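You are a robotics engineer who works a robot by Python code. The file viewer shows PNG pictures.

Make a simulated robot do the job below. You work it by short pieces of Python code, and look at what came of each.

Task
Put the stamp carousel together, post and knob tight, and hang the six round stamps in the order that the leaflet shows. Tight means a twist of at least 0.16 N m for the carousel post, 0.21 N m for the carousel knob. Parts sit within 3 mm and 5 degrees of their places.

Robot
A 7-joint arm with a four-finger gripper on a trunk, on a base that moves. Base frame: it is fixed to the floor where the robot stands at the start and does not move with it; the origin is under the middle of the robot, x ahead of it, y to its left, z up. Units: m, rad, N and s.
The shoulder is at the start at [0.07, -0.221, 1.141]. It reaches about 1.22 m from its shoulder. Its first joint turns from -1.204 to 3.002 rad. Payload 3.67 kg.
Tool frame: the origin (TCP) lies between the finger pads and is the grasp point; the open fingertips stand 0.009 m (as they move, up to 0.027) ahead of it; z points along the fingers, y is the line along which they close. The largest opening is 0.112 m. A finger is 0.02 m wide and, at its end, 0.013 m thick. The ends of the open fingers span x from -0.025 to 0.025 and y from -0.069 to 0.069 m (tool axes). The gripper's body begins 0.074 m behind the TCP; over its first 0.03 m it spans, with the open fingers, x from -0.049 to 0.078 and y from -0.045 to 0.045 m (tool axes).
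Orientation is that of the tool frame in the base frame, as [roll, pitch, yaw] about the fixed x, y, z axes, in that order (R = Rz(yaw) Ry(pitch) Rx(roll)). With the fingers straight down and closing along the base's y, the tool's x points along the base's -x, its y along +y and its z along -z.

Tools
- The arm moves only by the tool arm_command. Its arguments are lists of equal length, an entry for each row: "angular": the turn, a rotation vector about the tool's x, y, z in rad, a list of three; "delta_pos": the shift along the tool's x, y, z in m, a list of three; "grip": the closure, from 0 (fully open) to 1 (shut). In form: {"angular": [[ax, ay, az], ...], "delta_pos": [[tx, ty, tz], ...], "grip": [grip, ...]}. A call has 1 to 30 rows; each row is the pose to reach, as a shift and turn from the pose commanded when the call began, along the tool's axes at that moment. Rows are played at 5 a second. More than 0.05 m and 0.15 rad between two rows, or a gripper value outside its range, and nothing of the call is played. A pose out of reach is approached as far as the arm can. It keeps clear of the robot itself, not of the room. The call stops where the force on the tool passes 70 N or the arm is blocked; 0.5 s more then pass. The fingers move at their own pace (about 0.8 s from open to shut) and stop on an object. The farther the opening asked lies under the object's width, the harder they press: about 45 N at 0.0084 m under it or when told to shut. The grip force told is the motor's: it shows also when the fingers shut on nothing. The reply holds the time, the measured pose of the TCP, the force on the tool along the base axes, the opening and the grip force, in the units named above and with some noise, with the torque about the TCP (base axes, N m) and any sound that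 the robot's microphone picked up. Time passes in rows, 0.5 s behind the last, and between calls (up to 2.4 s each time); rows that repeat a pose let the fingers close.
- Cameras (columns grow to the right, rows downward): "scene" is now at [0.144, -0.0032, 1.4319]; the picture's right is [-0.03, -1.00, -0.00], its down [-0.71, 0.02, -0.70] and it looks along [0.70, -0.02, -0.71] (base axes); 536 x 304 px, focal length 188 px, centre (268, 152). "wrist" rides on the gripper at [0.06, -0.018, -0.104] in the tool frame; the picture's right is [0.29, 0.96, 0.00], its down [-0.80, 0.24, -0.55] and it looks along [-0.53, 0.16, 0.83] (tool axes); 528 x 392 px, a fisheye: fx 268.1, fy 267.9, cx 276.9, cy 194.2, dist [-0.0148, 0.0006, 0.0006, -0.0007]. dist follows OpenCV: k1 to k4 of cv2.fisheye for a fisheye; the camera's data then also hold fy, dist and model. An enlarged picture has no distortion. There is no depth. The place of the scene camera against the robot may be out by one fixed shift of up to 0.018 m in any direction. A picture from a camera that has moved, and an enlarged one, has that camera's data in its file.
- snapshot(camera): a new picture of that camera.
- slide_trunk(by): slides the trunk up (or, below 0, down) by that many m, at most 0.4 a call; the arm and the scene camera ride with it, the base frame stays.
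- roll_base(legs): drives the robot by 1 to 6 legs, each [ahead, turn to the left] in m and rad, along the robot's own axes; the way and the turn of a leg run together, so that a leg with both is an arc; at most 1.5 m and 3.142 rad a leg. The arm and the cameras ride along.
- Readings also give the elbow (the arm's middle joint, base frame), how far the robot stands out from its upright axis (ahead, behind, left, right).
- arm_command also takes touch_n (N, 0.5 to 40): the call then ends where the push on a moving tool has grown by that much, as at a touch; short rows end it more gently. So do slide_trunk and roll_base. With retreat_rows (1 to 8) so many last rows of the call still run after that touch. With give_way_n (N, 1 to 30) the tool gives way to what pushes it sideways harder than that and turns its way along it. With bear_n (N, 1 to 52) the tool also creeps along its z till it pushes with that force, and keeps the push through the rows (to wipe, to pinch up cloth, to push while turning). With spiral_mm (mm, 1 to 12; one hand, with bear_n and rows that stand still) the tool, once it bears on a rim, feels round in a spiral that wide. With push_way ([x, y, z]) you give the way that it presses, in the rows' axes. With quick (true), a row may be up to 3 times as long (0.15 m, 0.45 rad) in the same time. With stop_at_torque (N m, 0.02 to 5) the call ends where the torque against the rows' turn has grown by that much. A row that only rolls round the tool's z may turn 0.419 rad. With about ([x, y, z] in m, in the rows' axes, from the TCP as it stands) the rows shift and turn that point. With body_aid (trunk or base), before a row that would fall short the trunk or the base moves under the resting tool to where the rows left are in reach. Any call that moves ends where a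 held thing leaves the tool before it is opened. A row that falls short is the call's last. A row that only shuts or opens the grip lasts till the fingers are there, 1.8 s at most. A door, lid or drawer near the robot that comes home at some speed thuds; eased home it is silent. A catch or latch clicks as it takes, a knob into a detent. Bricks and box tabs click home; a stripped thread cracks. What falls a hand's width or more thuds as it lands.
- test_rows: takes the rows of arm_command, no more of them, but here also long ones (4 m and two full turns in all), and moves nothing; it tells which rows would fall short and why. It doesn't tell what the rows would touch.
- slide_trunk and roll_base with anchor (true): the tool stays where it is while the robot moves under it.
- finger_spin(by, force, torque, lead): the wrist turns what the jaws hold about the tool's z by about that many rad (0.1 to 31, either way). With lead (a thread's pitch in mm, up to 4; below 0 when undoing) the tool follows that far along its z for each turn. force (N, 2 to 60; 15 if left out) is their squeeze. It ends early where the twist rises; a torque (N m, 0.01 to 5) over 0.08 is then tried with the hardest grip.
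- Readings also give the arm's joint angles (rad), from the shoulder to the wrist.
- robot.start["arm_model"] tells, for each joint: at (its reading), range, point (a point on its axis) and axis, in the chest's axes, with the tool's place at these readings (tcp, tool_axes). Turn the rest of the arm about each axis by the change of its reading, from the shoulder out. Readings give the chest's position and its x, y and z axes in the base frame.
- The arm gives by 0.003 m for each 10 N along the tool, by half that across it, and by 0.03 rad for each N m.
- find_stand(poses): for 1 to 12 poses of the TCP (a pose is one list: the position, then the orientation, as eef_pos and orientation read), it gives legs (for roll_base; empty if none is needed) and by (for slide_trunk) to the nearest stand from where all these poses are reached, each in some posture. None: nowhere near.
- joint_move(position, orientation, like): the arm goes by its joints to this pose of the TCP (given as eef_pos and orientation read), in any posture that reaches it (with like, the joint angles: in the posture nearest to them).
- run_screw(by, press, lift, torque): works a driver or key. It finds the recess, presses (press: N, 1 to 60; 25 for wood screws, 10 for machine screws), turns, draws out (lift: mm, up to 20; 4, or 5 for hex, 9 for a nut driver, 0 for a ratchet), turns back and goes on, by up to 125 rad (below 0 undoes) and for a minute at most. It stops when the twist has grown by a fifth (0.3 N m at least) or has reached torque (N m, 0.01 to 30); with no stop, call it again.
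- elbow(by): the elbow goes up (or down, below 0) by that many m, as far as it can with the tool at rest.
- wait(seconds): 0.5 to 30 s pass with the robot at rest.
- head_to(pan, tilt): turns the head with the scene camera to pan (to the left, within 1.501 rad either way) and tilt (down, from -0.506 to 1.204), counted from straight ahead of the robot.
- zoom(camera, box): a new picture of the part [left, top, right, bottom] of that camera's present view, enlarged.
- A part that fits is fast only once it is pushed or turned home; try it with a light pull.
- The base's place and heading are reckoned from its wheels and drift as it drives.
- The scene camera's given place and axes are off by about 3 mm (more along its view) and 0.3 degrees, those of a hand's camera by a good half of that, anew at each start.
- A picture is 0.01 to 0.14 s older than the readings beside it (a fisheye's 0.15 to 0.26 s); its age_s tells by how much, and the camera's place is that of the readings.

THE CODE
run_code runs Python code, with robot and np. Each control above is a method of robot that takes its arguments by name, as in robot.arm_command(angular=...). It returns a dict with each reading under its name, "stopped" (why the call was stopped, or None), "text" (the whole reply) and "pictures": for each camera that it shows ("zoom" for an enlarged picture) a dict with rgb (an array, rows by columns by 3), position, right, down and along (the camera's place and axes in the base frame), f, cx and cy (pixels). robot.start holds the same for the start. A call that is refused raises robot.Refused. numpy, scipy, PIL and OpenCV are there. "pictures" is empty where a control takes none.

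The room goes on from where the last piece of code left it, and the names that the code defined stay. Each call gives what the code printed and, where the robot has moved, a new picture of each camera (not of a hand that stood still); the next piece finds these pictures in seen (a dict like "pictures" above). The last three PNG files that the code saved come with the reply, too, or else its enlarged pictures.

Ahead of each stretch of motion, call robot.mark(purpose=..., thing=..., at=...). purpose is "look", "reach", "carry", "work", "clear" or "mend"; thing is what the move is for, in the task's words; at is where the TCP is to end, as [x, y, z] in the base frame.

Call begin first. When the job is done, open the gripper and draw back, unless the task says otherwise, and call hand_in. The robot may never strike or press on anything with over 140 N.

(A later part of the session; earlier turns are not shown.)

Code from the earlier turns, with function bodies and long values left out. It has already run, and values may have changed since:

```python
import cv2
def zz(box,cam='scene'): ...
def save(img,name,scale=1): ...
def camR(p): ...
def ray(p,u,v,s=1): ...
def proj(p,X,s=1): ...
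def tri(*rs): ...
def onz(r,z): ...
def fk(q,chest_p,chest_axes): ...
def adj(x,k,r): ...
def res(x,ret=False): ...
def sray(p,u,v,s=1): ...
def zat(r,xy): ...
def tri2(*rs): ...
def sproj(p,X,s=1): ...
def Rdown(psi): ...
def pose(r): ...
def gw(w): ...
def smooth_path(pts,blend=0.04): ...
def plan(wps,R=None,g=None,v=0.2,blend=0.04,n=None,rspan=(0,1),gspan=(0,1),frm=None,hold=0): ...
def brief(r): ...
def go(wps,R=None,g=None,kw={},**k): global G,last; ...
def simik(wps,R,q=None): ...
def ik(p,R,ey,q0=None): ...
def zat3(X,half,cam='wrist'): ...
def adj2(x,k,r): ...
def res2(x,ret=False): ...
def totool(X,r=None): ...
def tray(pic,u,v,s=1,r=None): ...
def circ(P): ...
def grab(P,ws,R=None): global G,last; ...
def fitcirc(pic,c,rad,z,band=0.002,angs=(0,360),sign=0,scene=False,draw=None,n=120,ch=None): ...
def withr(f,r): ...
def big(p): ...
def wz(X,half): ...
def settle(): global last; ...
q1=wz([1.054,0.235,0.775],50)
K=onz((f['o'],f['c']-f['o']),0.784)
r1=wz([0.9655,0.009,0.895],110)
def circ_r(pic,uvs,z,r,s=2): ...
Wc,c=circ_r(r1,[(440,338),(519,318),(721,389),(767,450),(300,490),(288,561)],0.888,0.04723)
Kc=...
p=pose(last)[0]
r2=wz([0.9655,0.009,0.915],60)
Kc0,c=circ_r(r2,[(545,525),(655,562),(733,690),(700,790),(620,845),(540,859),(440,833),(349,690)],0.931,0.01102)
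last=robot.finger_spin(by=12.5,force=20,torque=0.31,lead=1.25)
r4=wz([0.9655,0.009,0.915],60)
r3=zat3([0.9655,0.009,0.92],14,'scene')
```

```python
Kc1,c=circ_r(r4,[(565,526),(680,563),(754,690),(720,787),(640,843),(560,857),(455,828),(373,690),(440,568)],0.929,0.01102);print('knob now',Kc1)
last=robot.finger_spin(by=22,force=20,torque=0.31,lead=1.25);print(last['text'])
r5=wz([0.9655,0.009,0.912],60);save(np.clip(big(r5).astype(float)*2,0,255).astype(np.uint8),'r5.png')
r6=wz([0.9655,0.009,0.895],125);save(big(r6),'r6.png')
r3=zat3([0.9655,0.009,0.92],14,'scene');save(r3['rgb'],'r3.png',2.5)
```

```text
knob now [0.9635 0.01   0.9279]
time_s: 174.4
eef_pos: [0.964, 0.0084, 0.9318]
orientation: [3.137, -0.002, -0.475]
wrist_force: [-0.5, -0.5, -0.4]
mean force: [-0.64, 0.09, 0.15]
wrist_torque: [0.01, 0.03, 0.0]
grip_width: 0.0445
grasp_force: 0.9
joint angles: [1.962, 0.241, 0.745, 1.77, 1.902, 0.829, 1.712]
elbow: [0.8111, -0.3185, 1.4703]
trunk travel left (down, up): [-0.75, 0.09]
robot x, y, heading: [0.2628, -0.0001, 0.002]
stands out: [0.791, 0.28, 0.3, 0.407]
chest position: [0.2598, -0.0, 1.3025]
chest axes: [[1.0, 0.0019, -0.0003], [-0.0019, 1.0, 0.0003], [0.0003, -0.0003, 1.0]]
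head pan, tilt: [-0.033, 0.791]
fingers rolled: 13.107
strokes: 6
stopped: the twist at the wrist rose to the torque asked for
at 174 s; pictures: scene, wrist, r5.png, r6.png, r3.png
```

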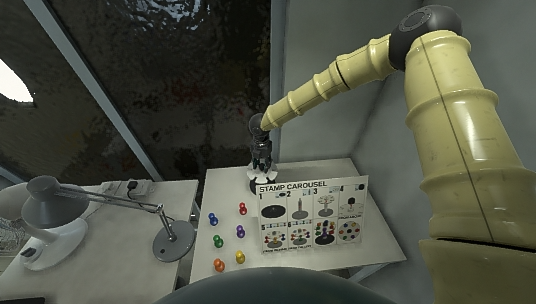

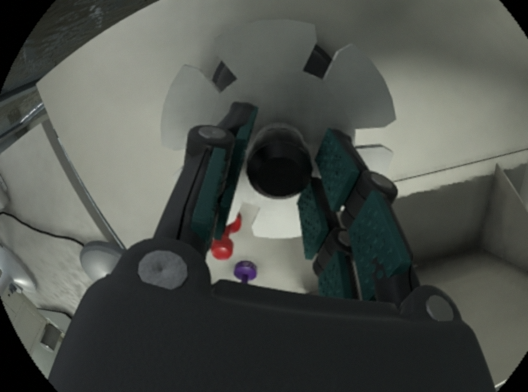

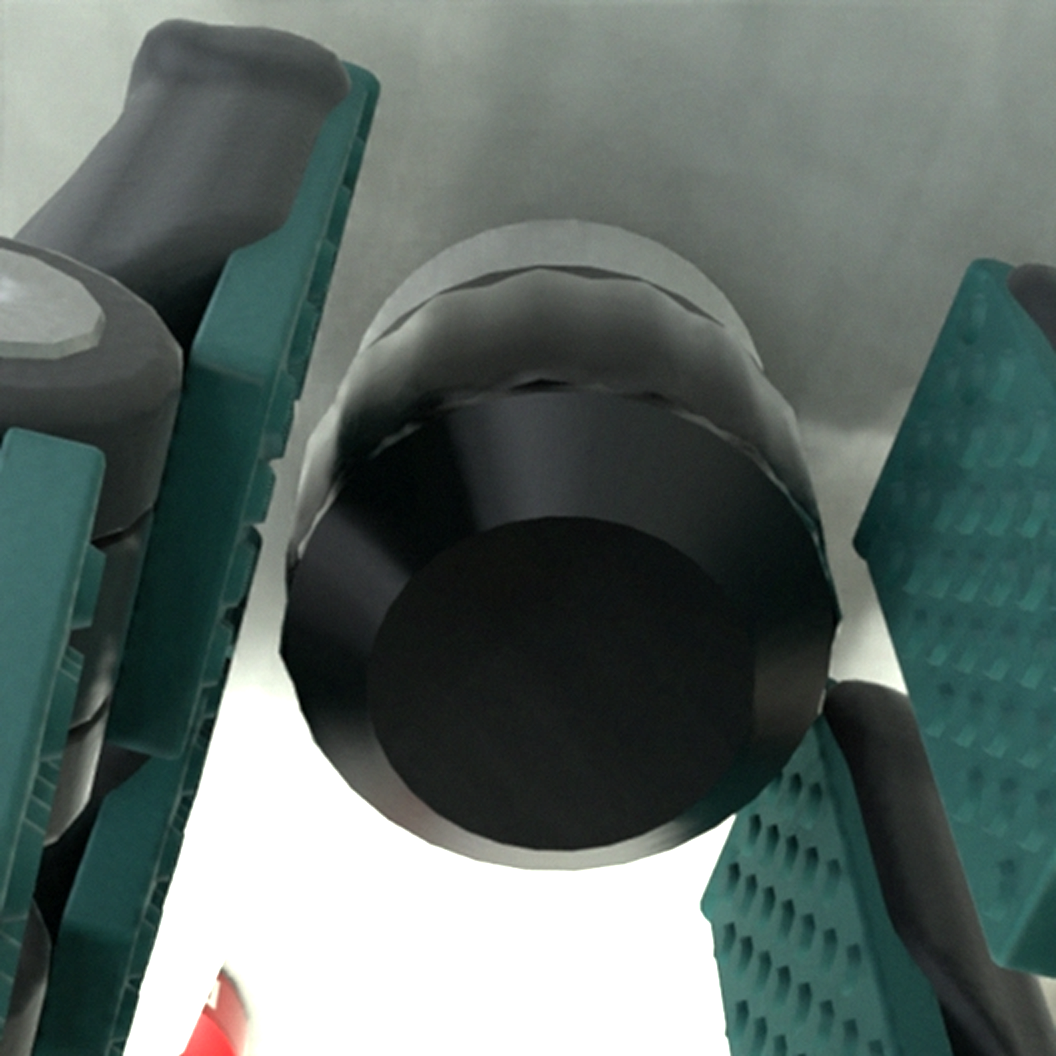

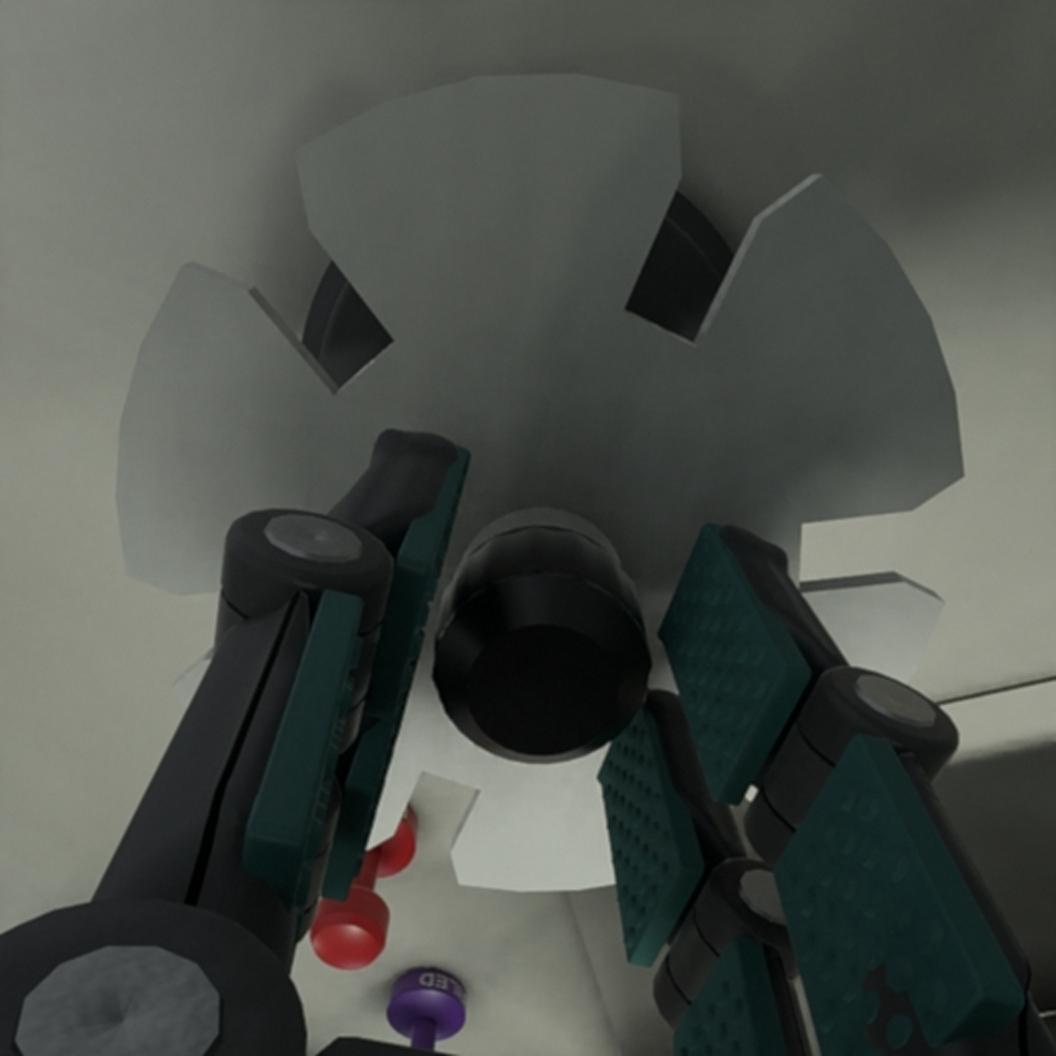

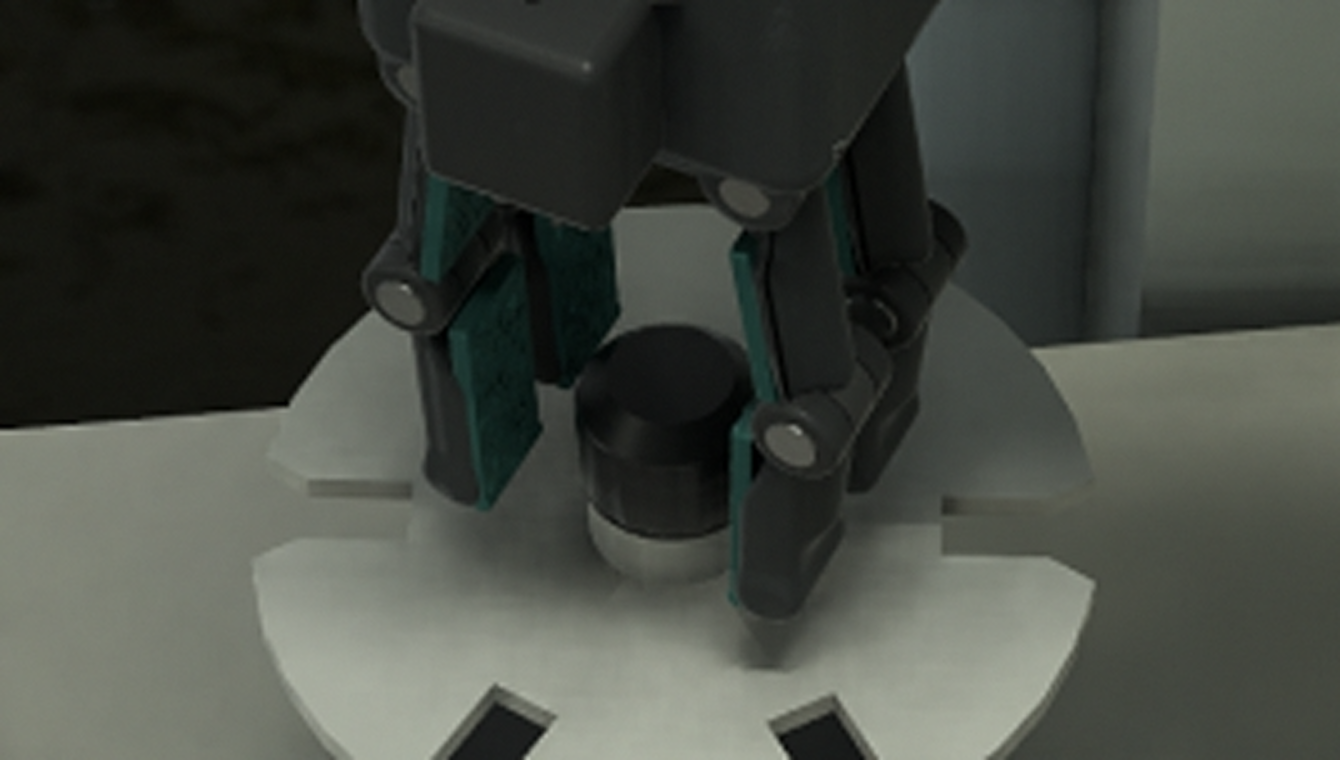

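```python
pL=last
def wheelfit(pic,uvs,s=2,scene=False,z=0.888):
    ry=sray if scene else ray
    c=circ([onz(ry(pic,*uv,s),z) for uv in uvs]);W=np.r_[c[0],z]
    if not scene: W=withr(dict(c=W,r=c[1],o=pic['position']),0.04723)
    P=np.array([onz(ry(pic,*uv,s),W[2]) for uv in uvs])-W
    a=np.arctan2(P[:,1],P[:,0]);ang=np.angle(np.exp(6j*(a-np.pi/2)).mean())/6
    return W,ang,c
print(wheelfit(r6,[(334,395),(395,342),(624,309),(696,346),(802,522),(799,594),(480,790),(423,772)]))
print('knob',circ_r(r5,[(565,517),(680,553),(754,690),(720,780),(640,836),(560,850),(455,822),(369,690),(440,556)],0.926,0.01102)[0])
t1=zz([200,195,260,240]);t2=zz([200,232,260,277]);save(t1['rgb'],'t1.png',2.5);save(t2['rgb'],'t2.png',2.5)
t3=wz([0.822,0.103,0.80],35);save(big(t3),'t3.png')
```

```text
(array([0.9646, 0.0086, 0.8883]), np.float64(-0.06312679674986972), (array([0.9645, 0.0086]), np.float64(0.04733064847694729), np.float64(0.00013025639012096638)))
knob [0.9647 0.0087 0.9261]
at 174 s; pictures: t1.png, t2.png, t3.png
```

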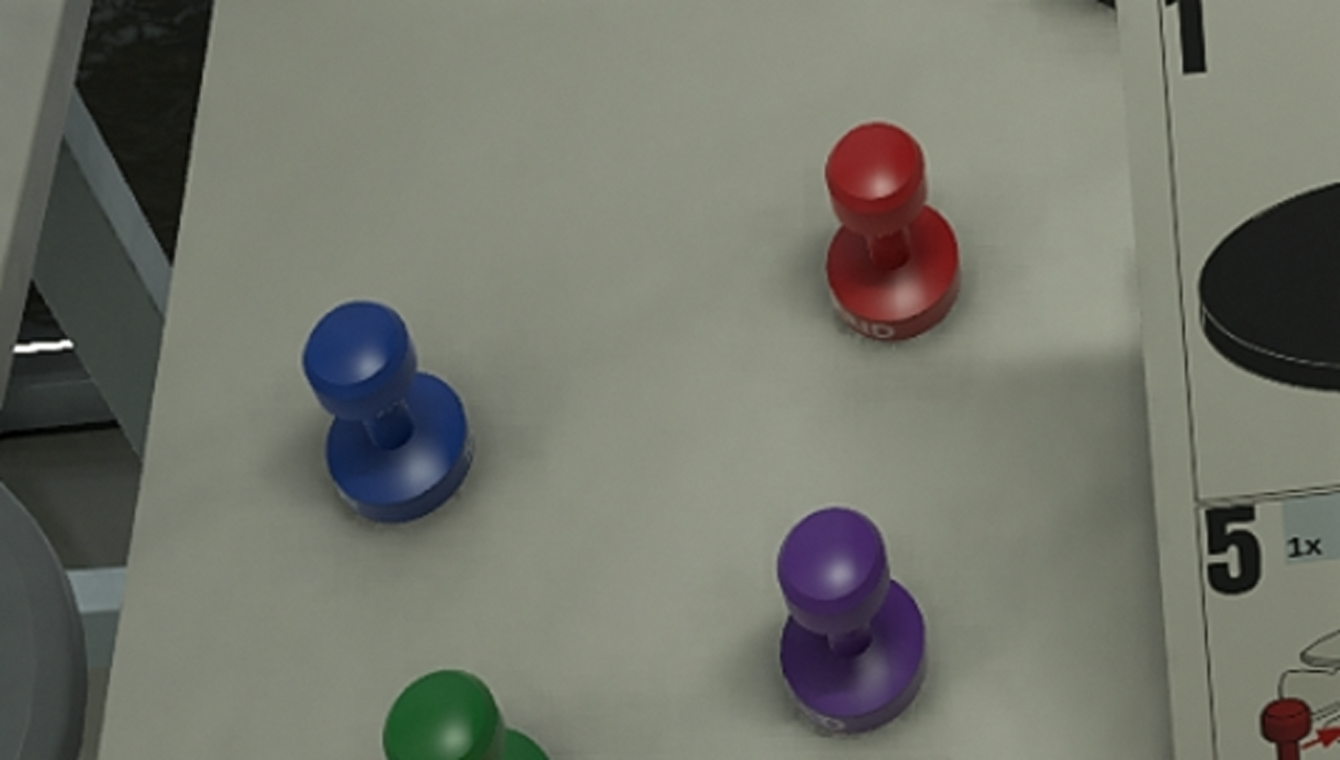

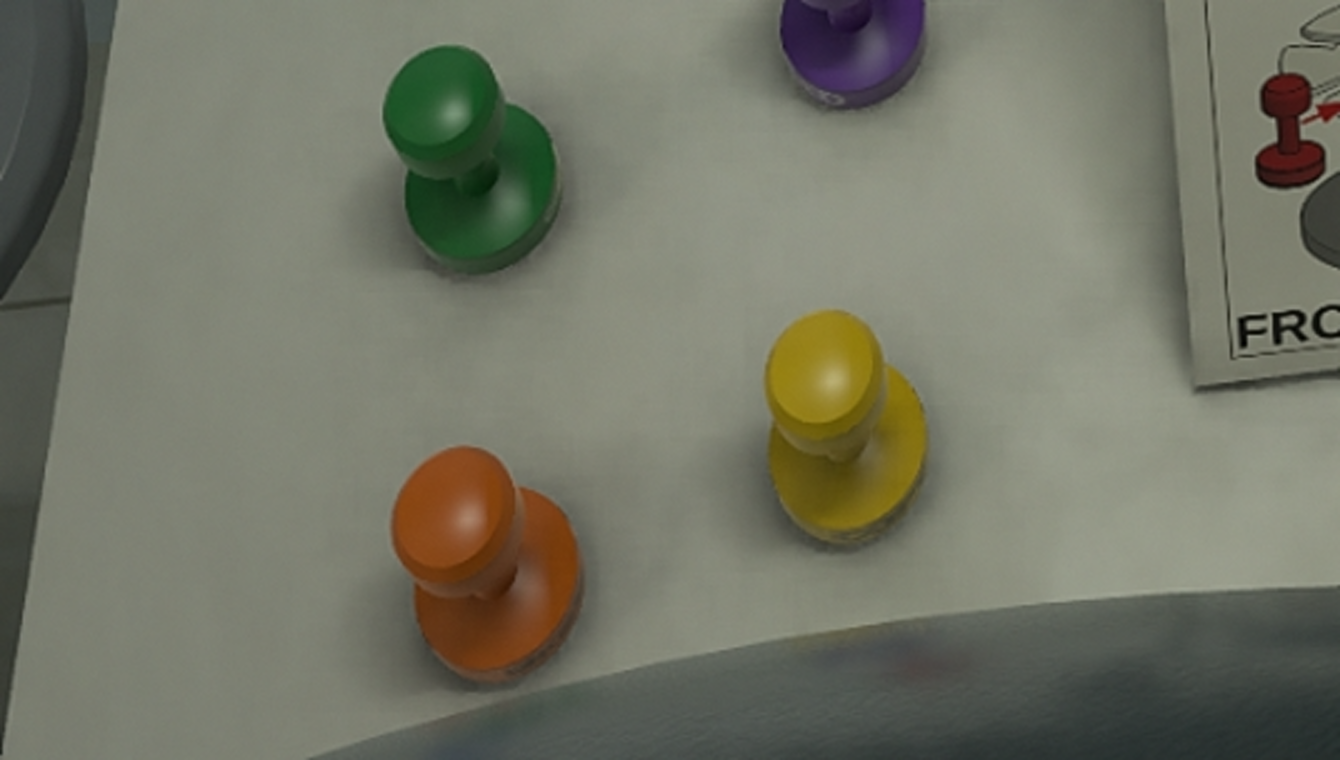

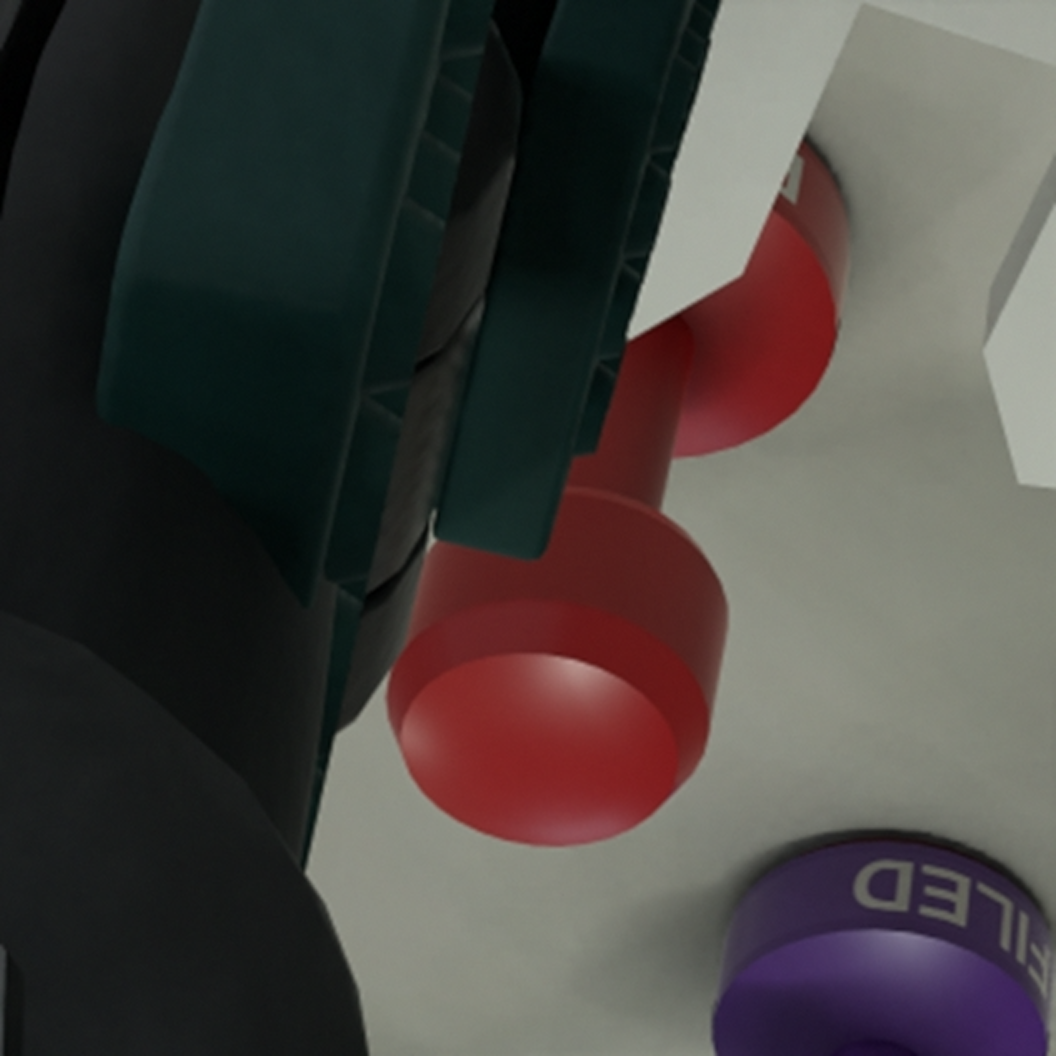

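```python
SO=np.array([-0.0003,-0.004,0])
def sray2(p,u,v,s): o,d=sray(p,u,v,s);return o+SO,d
X,e=tri(sray2(t1,874,162,2.5),ray(t3,539,745,2));print('red top',X,e)
ST={}
for n,p,uv in [('blue',t1,(355,347)),('red',t1,(874,162)),('purple',t1,(830,555)),('green',t2,(440,98)),('yellow',t2,(822,367)),('orange',t2,(452,509))]:
    ST[n]=onz(sray2(p,*uv,2.5),X[2]);print(n,ST[n])
print('top ring',circ([onz(ray(t3,*uv,2),X[2]) for uv in [(401,730),(450,673),(530,654),(620,675),(676,745),(668,795)]]))
for z in (0.818,0.821,0.824): print('cyl top',z,circ([onz(ray(t3,*uv,2),z) for uv in [(387,695),(430,630),(540,601),(650,632),(709,720)]]))
for z in (0.803,0.806,0.809): print('cyl bottom',z,circ([onz(ray(t3,*uv,2),z) for uv in [(570,487),(660,511),(710,560),(728,615),(432,545)]]))
G=gw(0.0445);PSI=-np.pi-0.063
robot.mark(purpose='reach',thing='blue stamp',at=[ST['blue'][0],ST['blue'][1],0.836])
B=ST['blue']
go([[0.964,0.0085,0.985],[B[0]+0.02,B[1]-0.02,0.96],[B[0],B[1],0.872]],Rdown(PSI),g=gw(0.05),v=0.2,blend=[0.025,0.06],rspan=(0.15,0.8),gspan=(0,0.1))
settle()
u1=wz([B[0],B[1],0.815],55);save(big(u1),'u1.png')
u3=zat3([0.9655,0.009,0.87],20,'scene');save(u3['rgb'],'u3.png',2.5)
```

```text
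red top [0.8221 0.1006 0.8267] [0.0005, 0.0005]
blue [0.7744 0.2276 0.8267]
red [0.8219 0.1002 0.8267]
purple [0.7179 0.104  0.8267]
green [0.6815 0.1915 0.8267]
yellow [0.6215 0.0986 0.8267]
orange [0.5962 0.1753 0.8267]
top ring (array([0.8213, 0.1012]), np.float64(0.01102662229829992), np.float64(0.00015751771365582392))
cyl top 0.818 (array([0.8166, 0.1035]), np.float64(0.013319031440925232), np.float64(0.00010723340675364377))
cyl top 0.821 (array([0.8195, 0.1021]), np.float64(0.013135821327499403), np.float64(0.0001057583562065534))
cyl top 0.824 (array([0.8224, 0.1006]), np.float64(0.01295261121408572), np.float64(0.00010428330565937589))
cyl bottom 0.803 (array([0.8154, 0.1043]), np.float64(0.013203785973102655), np.float64(0.0001106525978321908))
cyl bottom 0.806 (array([0.8182, 0.1029]), np.float64(0.013033848973489142), np.float64(0.0001092284630792266))
cyl bottom 0.809 (array([0.8209, 0.1016]), np.float64(0.012863911973894642), np.float64(0.0001078043283261891))
t 177.5 p [0.7749 0.229  0.8721] tilt [-0.001   0.0007] psi 3.078 F [0.6, 0.2, -0.7] T [-0.01, 0.02, 0.02] w 0.0486 gf 0.0 
   elbow [0.8171, -0.1034, 1.4425] q [1.895, -0.173, 0.843, 1.84, 1.754, 0.75, 1.871] chest z 1.3025  
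    {"joints allow a turn about the tool's z of": [1.222, -4.887]}
t 178.0 p [0.7747 0.2288 0.8719] tilt [-0.001   0.0007] psi 3.078 F [0.2, -0.2, 0.3] T [0.01, -0.02, -0.03] w 0.0486 gf 0.0 
   elbow [0.8171, -0.1034, 1.4425] q [1.895, -0.173, 0.843, 1.84, 1.754, 0.75, 1.873] chest z 1.3025  
    {'mean force': [-0.28, -0.13, -0.06]}
at 178 s; pictures: scene, wrist, u1.png, u3.png
```

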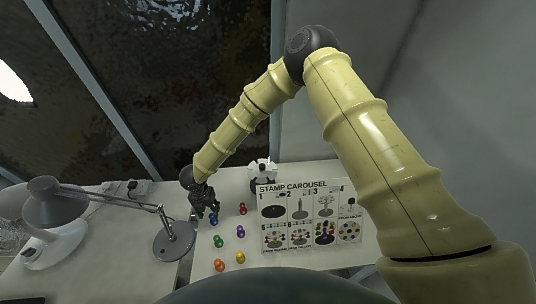

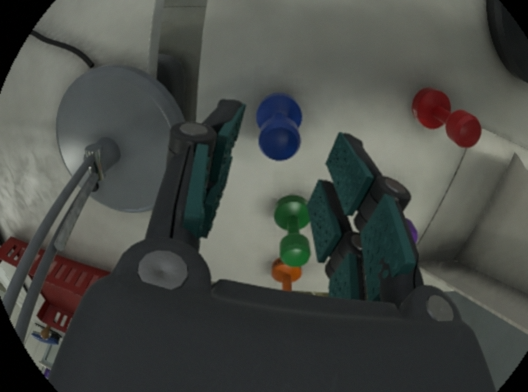

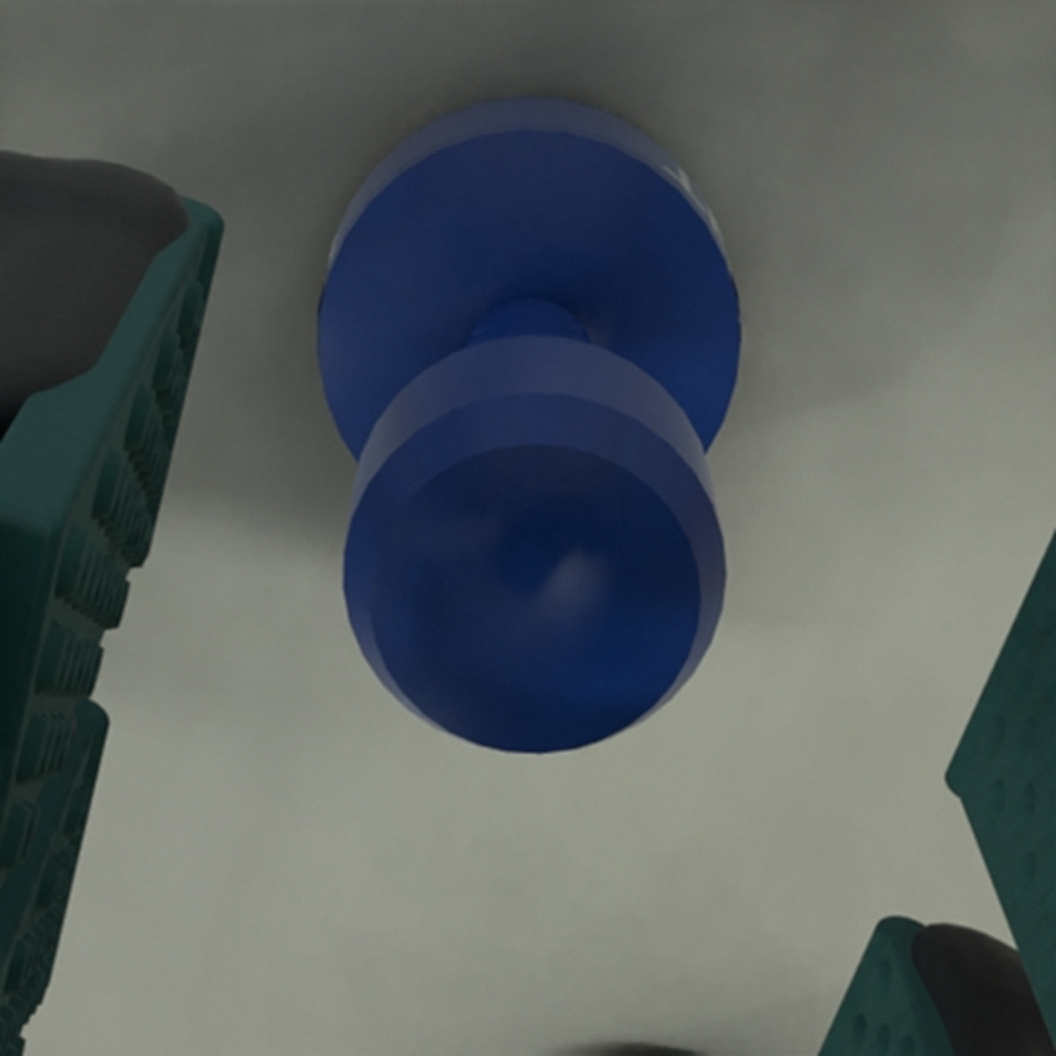

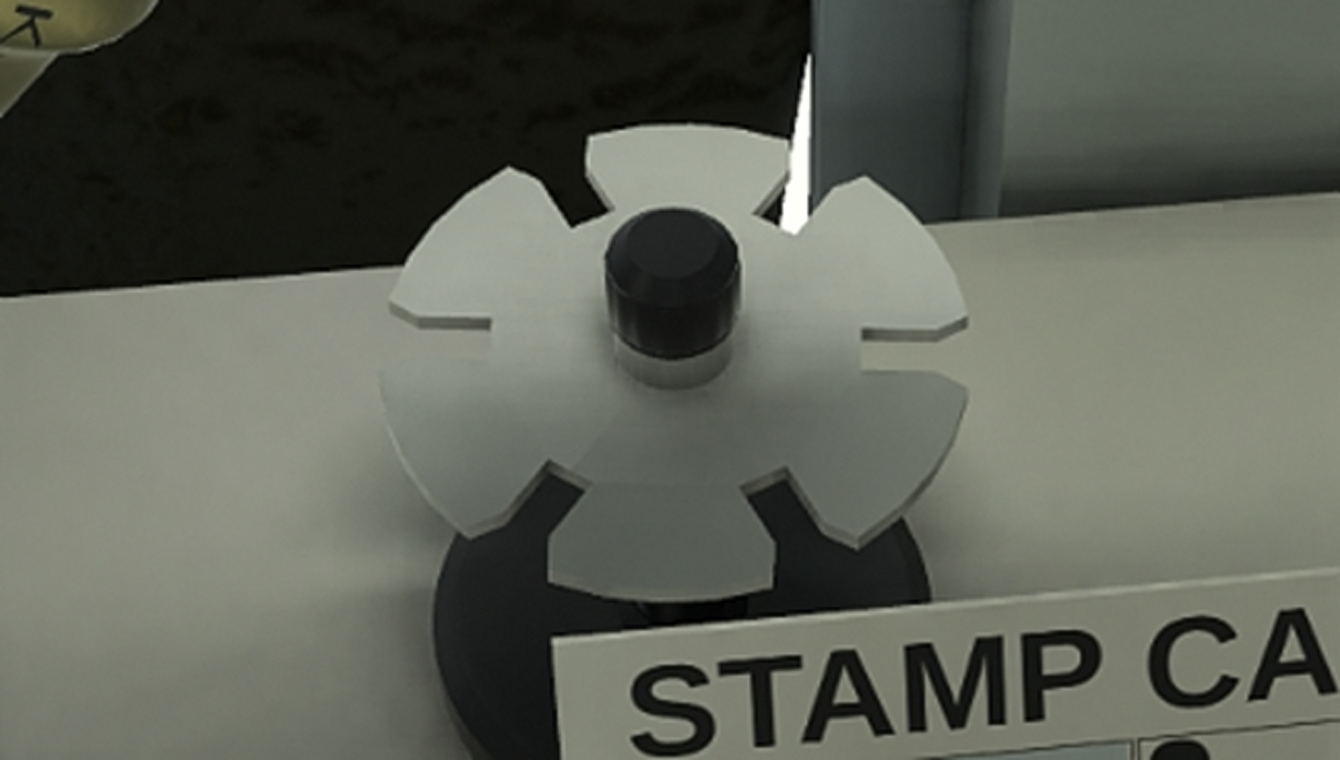

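```python
im=big(u1);f=fitcirc(u1,B,0.011,0.827,band=0.0012,draw=im);print(f,withr(f,0.011))
Bc,c=circ_r(u1,[(372,600),(420,490),(540,444),(660,495),(701,600),(650,712),(538,753),(425,712)],0.827,0.011);print(Bc,c)
print('foot',circ([onz(ray(u1,*uv,2),0.772) for uv in [(318,330),(380,190),(530,129),(690,195),(742,330),(712,440),(352,445)]]))
print('wheel (scene)',wheelfit(u3,[(492,318),(549,460),(591,484),(740,486),(787,466),(860,371),(861,328),(796,235),(753,214),(571,227),(613,211)],2.5,True))
B=np.r_[c[0],0.827]
go([[B[0],B[1],0.862],[B[0],B[1],0.8375]],Rdown(PSI),g=gw(0.042),v=0.08,blend=0.005)
grab(None,[0.033,0.018])
pM=last
u2=wz([B[0],B[1],0.815],70);save(big(u2),'u2.png')
```

```text
{'c': array([0.7766, 0.2292, 0.827 ]), 'r': np.float64(0.01104403986024982), 's': np.float64(1.9254675004280514e-05), 'n': 22, 'o': array([0.8381, 0.2454, 0.9759])} [0.7769 0.2293 0.8276]
[0.7768 0.2291 0.8273] (array([0.7767, 0.2291]), np.float64(0.011022286969032315), np.float64(4.120479407805316e-05))
foot (array([0.7769, 0.2292]), np.float64(0.018085522651176442), np.float64(0.00014327769766499932))
wheel (scene) (array([0.9669, 0.012 , 0.888 ]), np.float64(-0.07968178173553893), (array([0.9669, 0.012 ]), np.float64(0.04736989585947383), np.float64(0.0001894603890590542)))
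t 178.9 p [0.7771 0.2277 0.8376] tilt [-0.003   0.0008] psi 3.076 F [0.8, -0.2, -0.3] T [-0.01, -0.01, 0.0] w 0.0414 gf 0.0 
   elbow [0.8232, -0.0933, 1.4124] q [1.847, -0.195, 0.805, 1.805, 1.719, 0.726, 1.887] chest z 1.3025  
    {"joints allow a turn about the tool's z of": [1.222, -4.887]}
t 180.0 p [0.7772 0.2275 0.838 ] tilt [-0.003   0.0008] psi 3.078 F [-0.2, -0.7, 0.5] T [0.03, -0.01, -0.01] w 0.0235 gf 26.6 
   elbow [0.8232, -0.0933, 1.4124] q [1.848, -0.194, 0.806, 1.806, 1.719, 0.726, 1.887] chest z 1.3025  
    {'mean force': [-0.12, -0.08, 0.17], "joints allow a turn about the tool's z of": [1.222, -4.887]}
at 180 s; pictures: scene, wrist, u2.png
```

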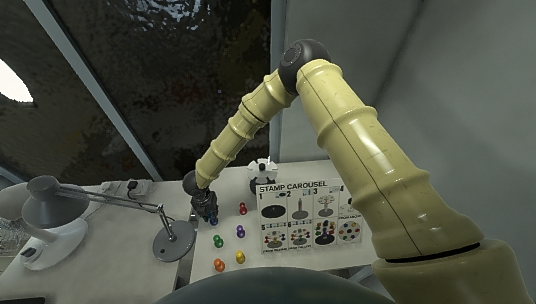

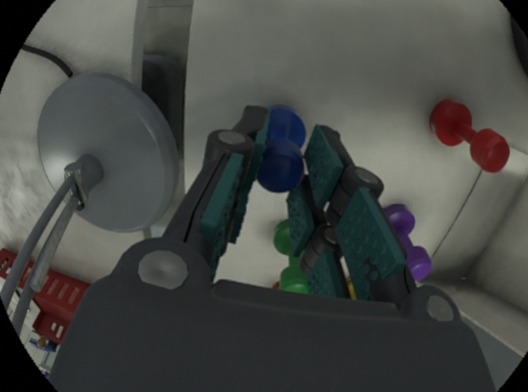

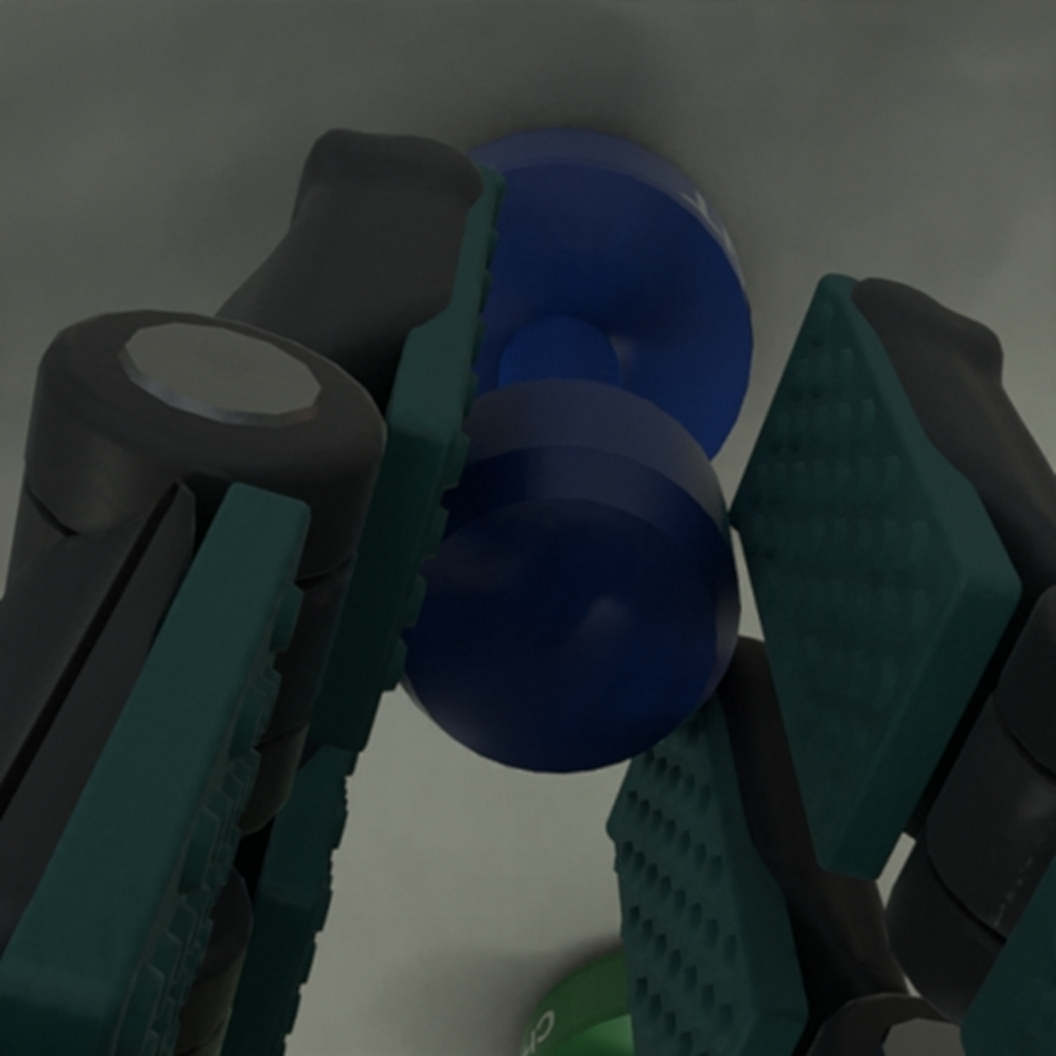

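```python
W0=np.array([0.9655,0.0086,0.888]);DA=-0.07
SA=dict(blue=30,yellow=-30,red=-90,purple=-150,green=150,orange=90)
def slotp(n,r,z,W=None,da=None):
    W=W0 if W is None else W;a=np.radians(SA[n])+(DA if da is None else da)
    return np.array([W[0]+r*np.cos(a),W[1]+r*np.sin(a),z])
print('in hand',totool(circ_r(u2,[(560,498),(660,530),(718,630),(690,712),(625,762),(555,773),(470,750),(410,680),(440,548)],0.827,0.011)[0]))
robot.mark(purpose='carry',thing='blue stamp',at=slotp('blue',0.053,0.917).tolist())
go([[B[0]+0.004,B[1]-0.002,0.922],[1.04,0.125,0.925],slotp('blue',0.092,0.924)],Rdown(PSI),v=0.2,blend=[0.045,0.05])
settle()
def hand_pics(n):
    a=wz(pose(last)[0]+[0,0,-0.02],150);b=wz(pose(last)[0]+[0,0,-0.02],60)
    save(np.clip(big(a).astype(float)*1.3,0,255).astype(np.uint8),n+'a.png');save(np.clip(big(b).astype(float)*1.6,0,255).astype(np.uint8),n+'b.png')
    c=zat3([0.9655,0.009,0.89],26,'scene');save(c['rgb'],n+'c.png',2.5);return a,b,c
va,vb,vc=hand_pics('v')
```

```text
in hand [ 0.0003 -0.0012  0.0095]
t 183.0 p [1.0477 0.0515 0.9267] tilt [-0.001   0.0007] psi 3.078 F [-0.7, -0.5, -0.6] T [-0.03, 0.0, 0.03] w 0.0235 gf 25.9 
   elbow [0.8379, -0.2932, 1.4123] q [1.829, 0.194, 0.866, 1.499, 1.934, 0.965, 1.164] chest z 1.3026  
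    {"joints allow a turn about the tool's z of": [2.269, -4.189]}
t 183.5 p [1.0478 0.0517 0.9268] tilt [-0.001  -0.0005] psi 3.078 F [0.2, -0.1, -0.6] T [0.0, -0.03, 0.0] w 0.0235 gf 25.6 
   elbow [0.8379, -0.2932, 1.4123] q [1.829, 0.192, 0.866, 1.499, 1.934, 0.965, 1.164] chest z 1.3026  
    {'mean force': [-0.03, 0.04, -0.07]}
at 184 s; pictures: scene, wrist, va.png, vb.png, vc.png
```

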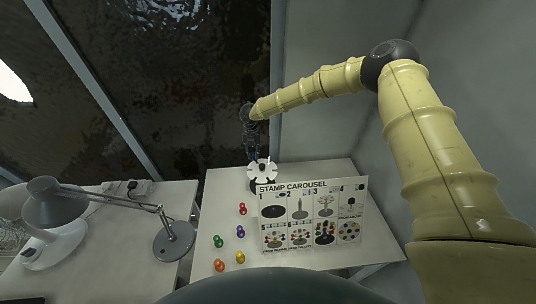

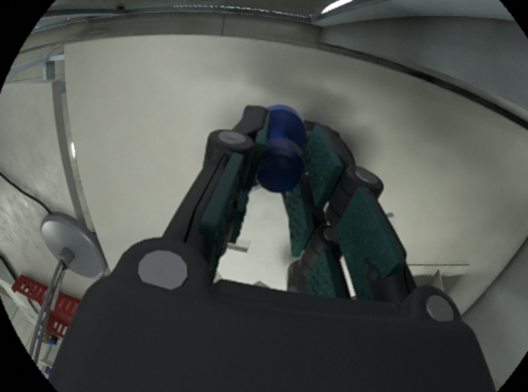

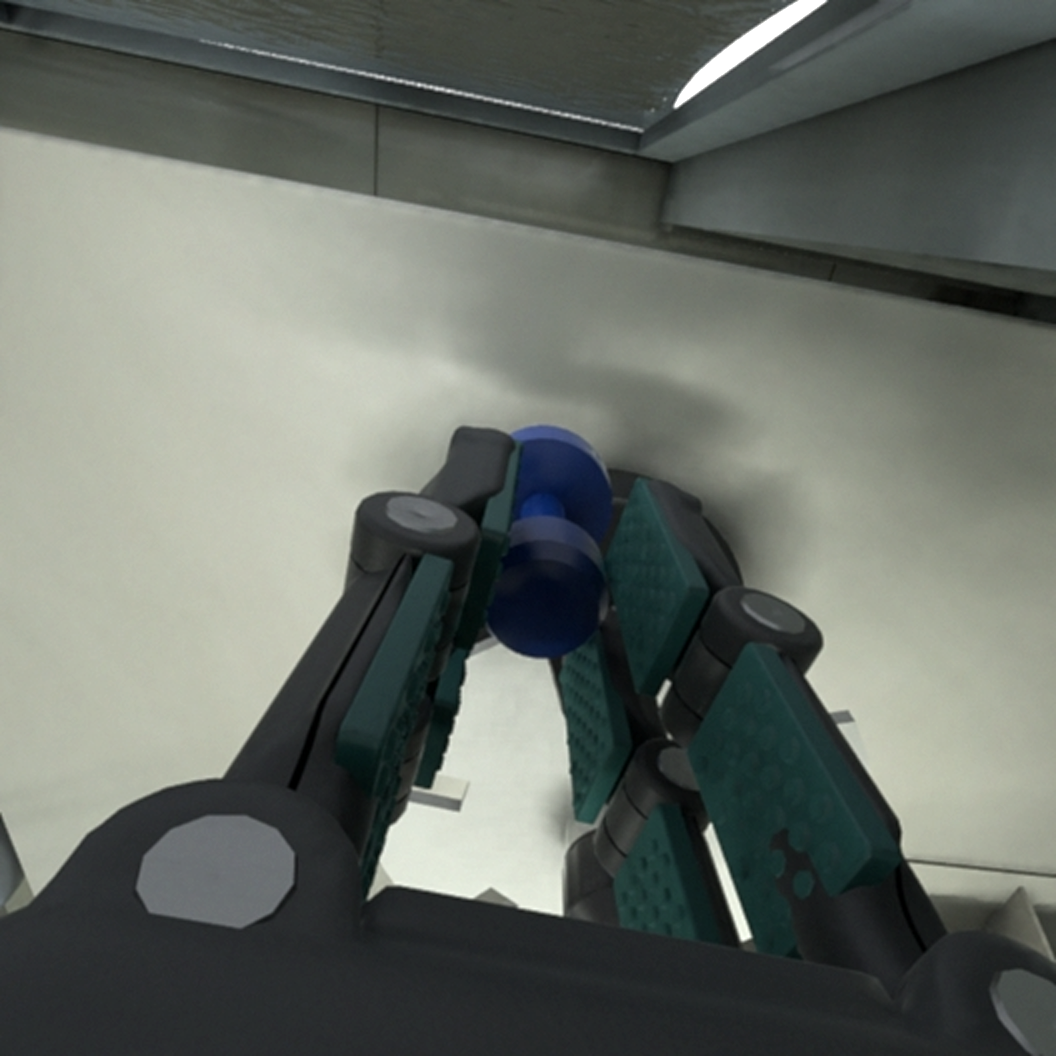

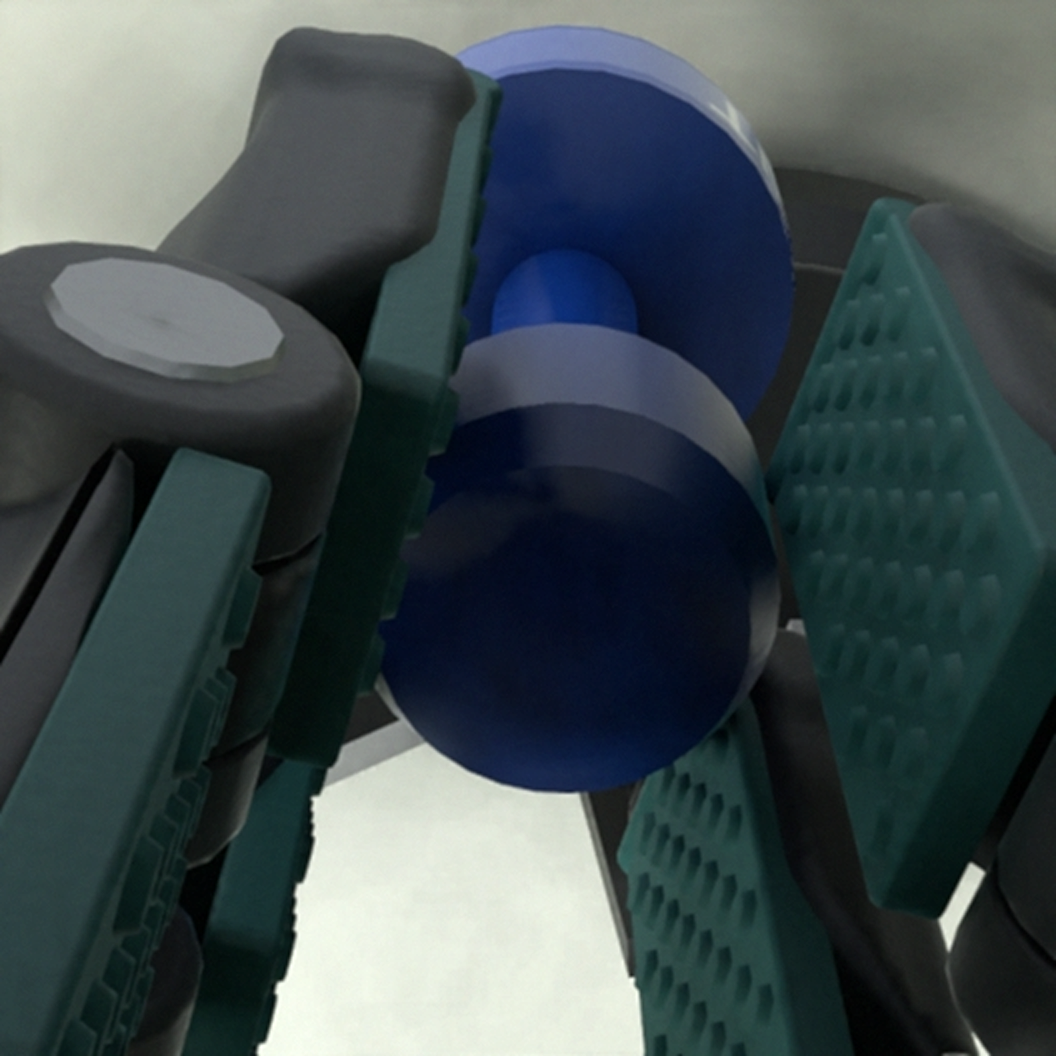

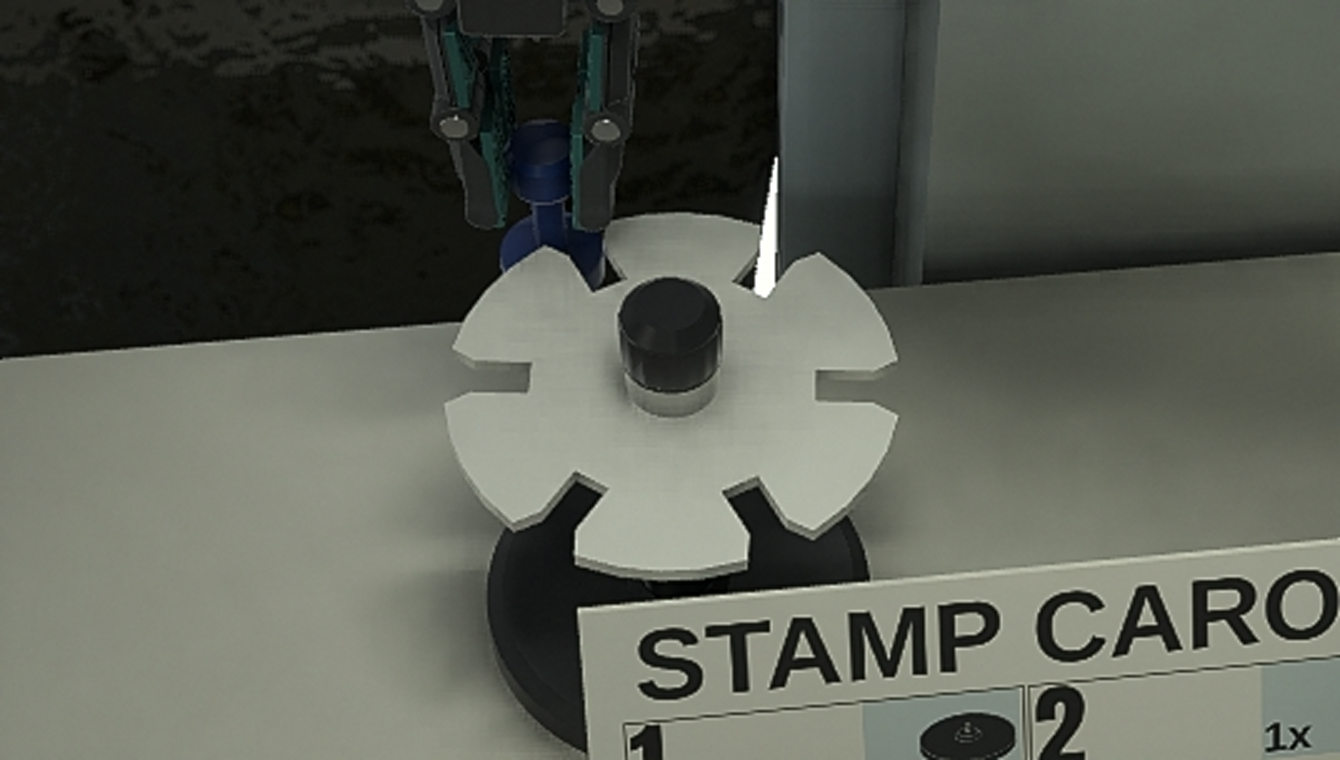

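```python
def wheel_outline(W,da,z=None):
    pts=[]
    for k in range(6):
        a=np.radians(30+60*k)+da;c,s=np.cos(a),np.sin(a)
        loc=[(0.0738,-0.0113),(0.0657,-0.0065),(0.0468,-0.0065),(0.0468,0.0065),(0.0657,0.0065),(0.0738,0.0113)]
        loc+=[(0.0747*np.cos(t),0.0747*np.sin(t)) for t in np.linspace(0.152,np.pi/3-0.152,5)[1:-1]]
        pts+=[[W[0]+c*x-s*y,W[1]+s*x+c*y,W[2] if z is None else z] for x,y in loc]
    return np.array(pts)
def ring(c,r,dz=0):
    t=np.linspace(0,2*np.pi,48);return np.c_[c[0]+r*np.cos(t),c[1]+r*np.sin(t),np.full(48,c[2]+dz)]
def drawl(im,uv,col): cv2.polylines(im,[np.round(uv*16).astype(np.int32)],True,col,1,cv2.LINE_AA,4)
def fitW(obs,da=None,z=0.888):
    P=np.array([onz(r,z)[:2] for r in obs]);M=wheel_outline(W0,DA)[:,:2]
    idx=[int(np.argmin(np.linalg.norm(M-p,axis=1))) for p in P];D=P-M[idx]
    return W0+np.r_[D.mean(0),0],D
Wv,D=fitW([ray(va,468,781,2),ray(va,459,811,2),ray(va,490,886,2),ray(vb,629,977,2)]);print(Wv,D)
S,c=circ_r(vb,[(570,465),(690,508),(751,620),(722,715),(645,777),(565,791),(470,768),(395,685),(430,525)],0.916,0.011);print('stamp',S,c,totool(S))
print('neck',onz(ray(vb,493,320,2),0.866),onz(ray(vb,637,320,2),0.866))
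print('foot',circ_r(vb,[(505,78),(575,68),(690,100),(765,180),(793,280),(775,380)],0.861,0.0181))
print('wheel (scene)',wheelfit(vc,[(531,363),(528,391),(576,471),(608,489),(723,491),(758,476),(816,399),(815,370),(764,298),(733,281),(593,293)],2.5,True))
print('stamp (scene)',onz(sray(vc,542,142,2.5),S[2]))
print('slot line',slotp('blue',0.092,0,Wv),slotp('blue',0.0533,0,Wv))
im=big(va);drawl(im,proj(va,wheel_outline(Wv,DA),2),(255,0,0));drawl(im,proj(va,ring(S,.011),2),(255,255,0));save(im,'va.png')
```

```text
[0.9644 0.0084 0.888 ] [[-0.0015  0.0001]
 [-0.001  -0.0003]
 [-0.0005 -0.0001]
 [-0.0015 -0.0002]]
stamp [1.0466 0.0504 0.9136] (array([1.048 , 0.0507]), np.float64(0.010772863761942534), np.float64(8.870098981136522e-05)) [-0.0011  0.0014  0.0132]
neck [1.0466 0.0558 0.866 ] [1.0491 0.045  0.866 ]
foot (array([1.0475, 0.0502, 0.8609]), (array([1.0475, 0.0502]), np.float64(0.01808938824365789), np.float64(0.00011659756996717087)))
wheel (scene) (array([0.9669, 0.0121, 0.888 ]), np.float64(-0.04625753723633746), (array([0.9669, 0.0121]), np.float64(0.047272041365218995), np.float64(0.0002614597511178876)))
stamp (scene) [1.0524 0.0553 0.9136]
slot line [1.0471 0.0488 0.    ] [1.0123 0.0318 0.    ]
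at 184 s; pictures: va.png
```

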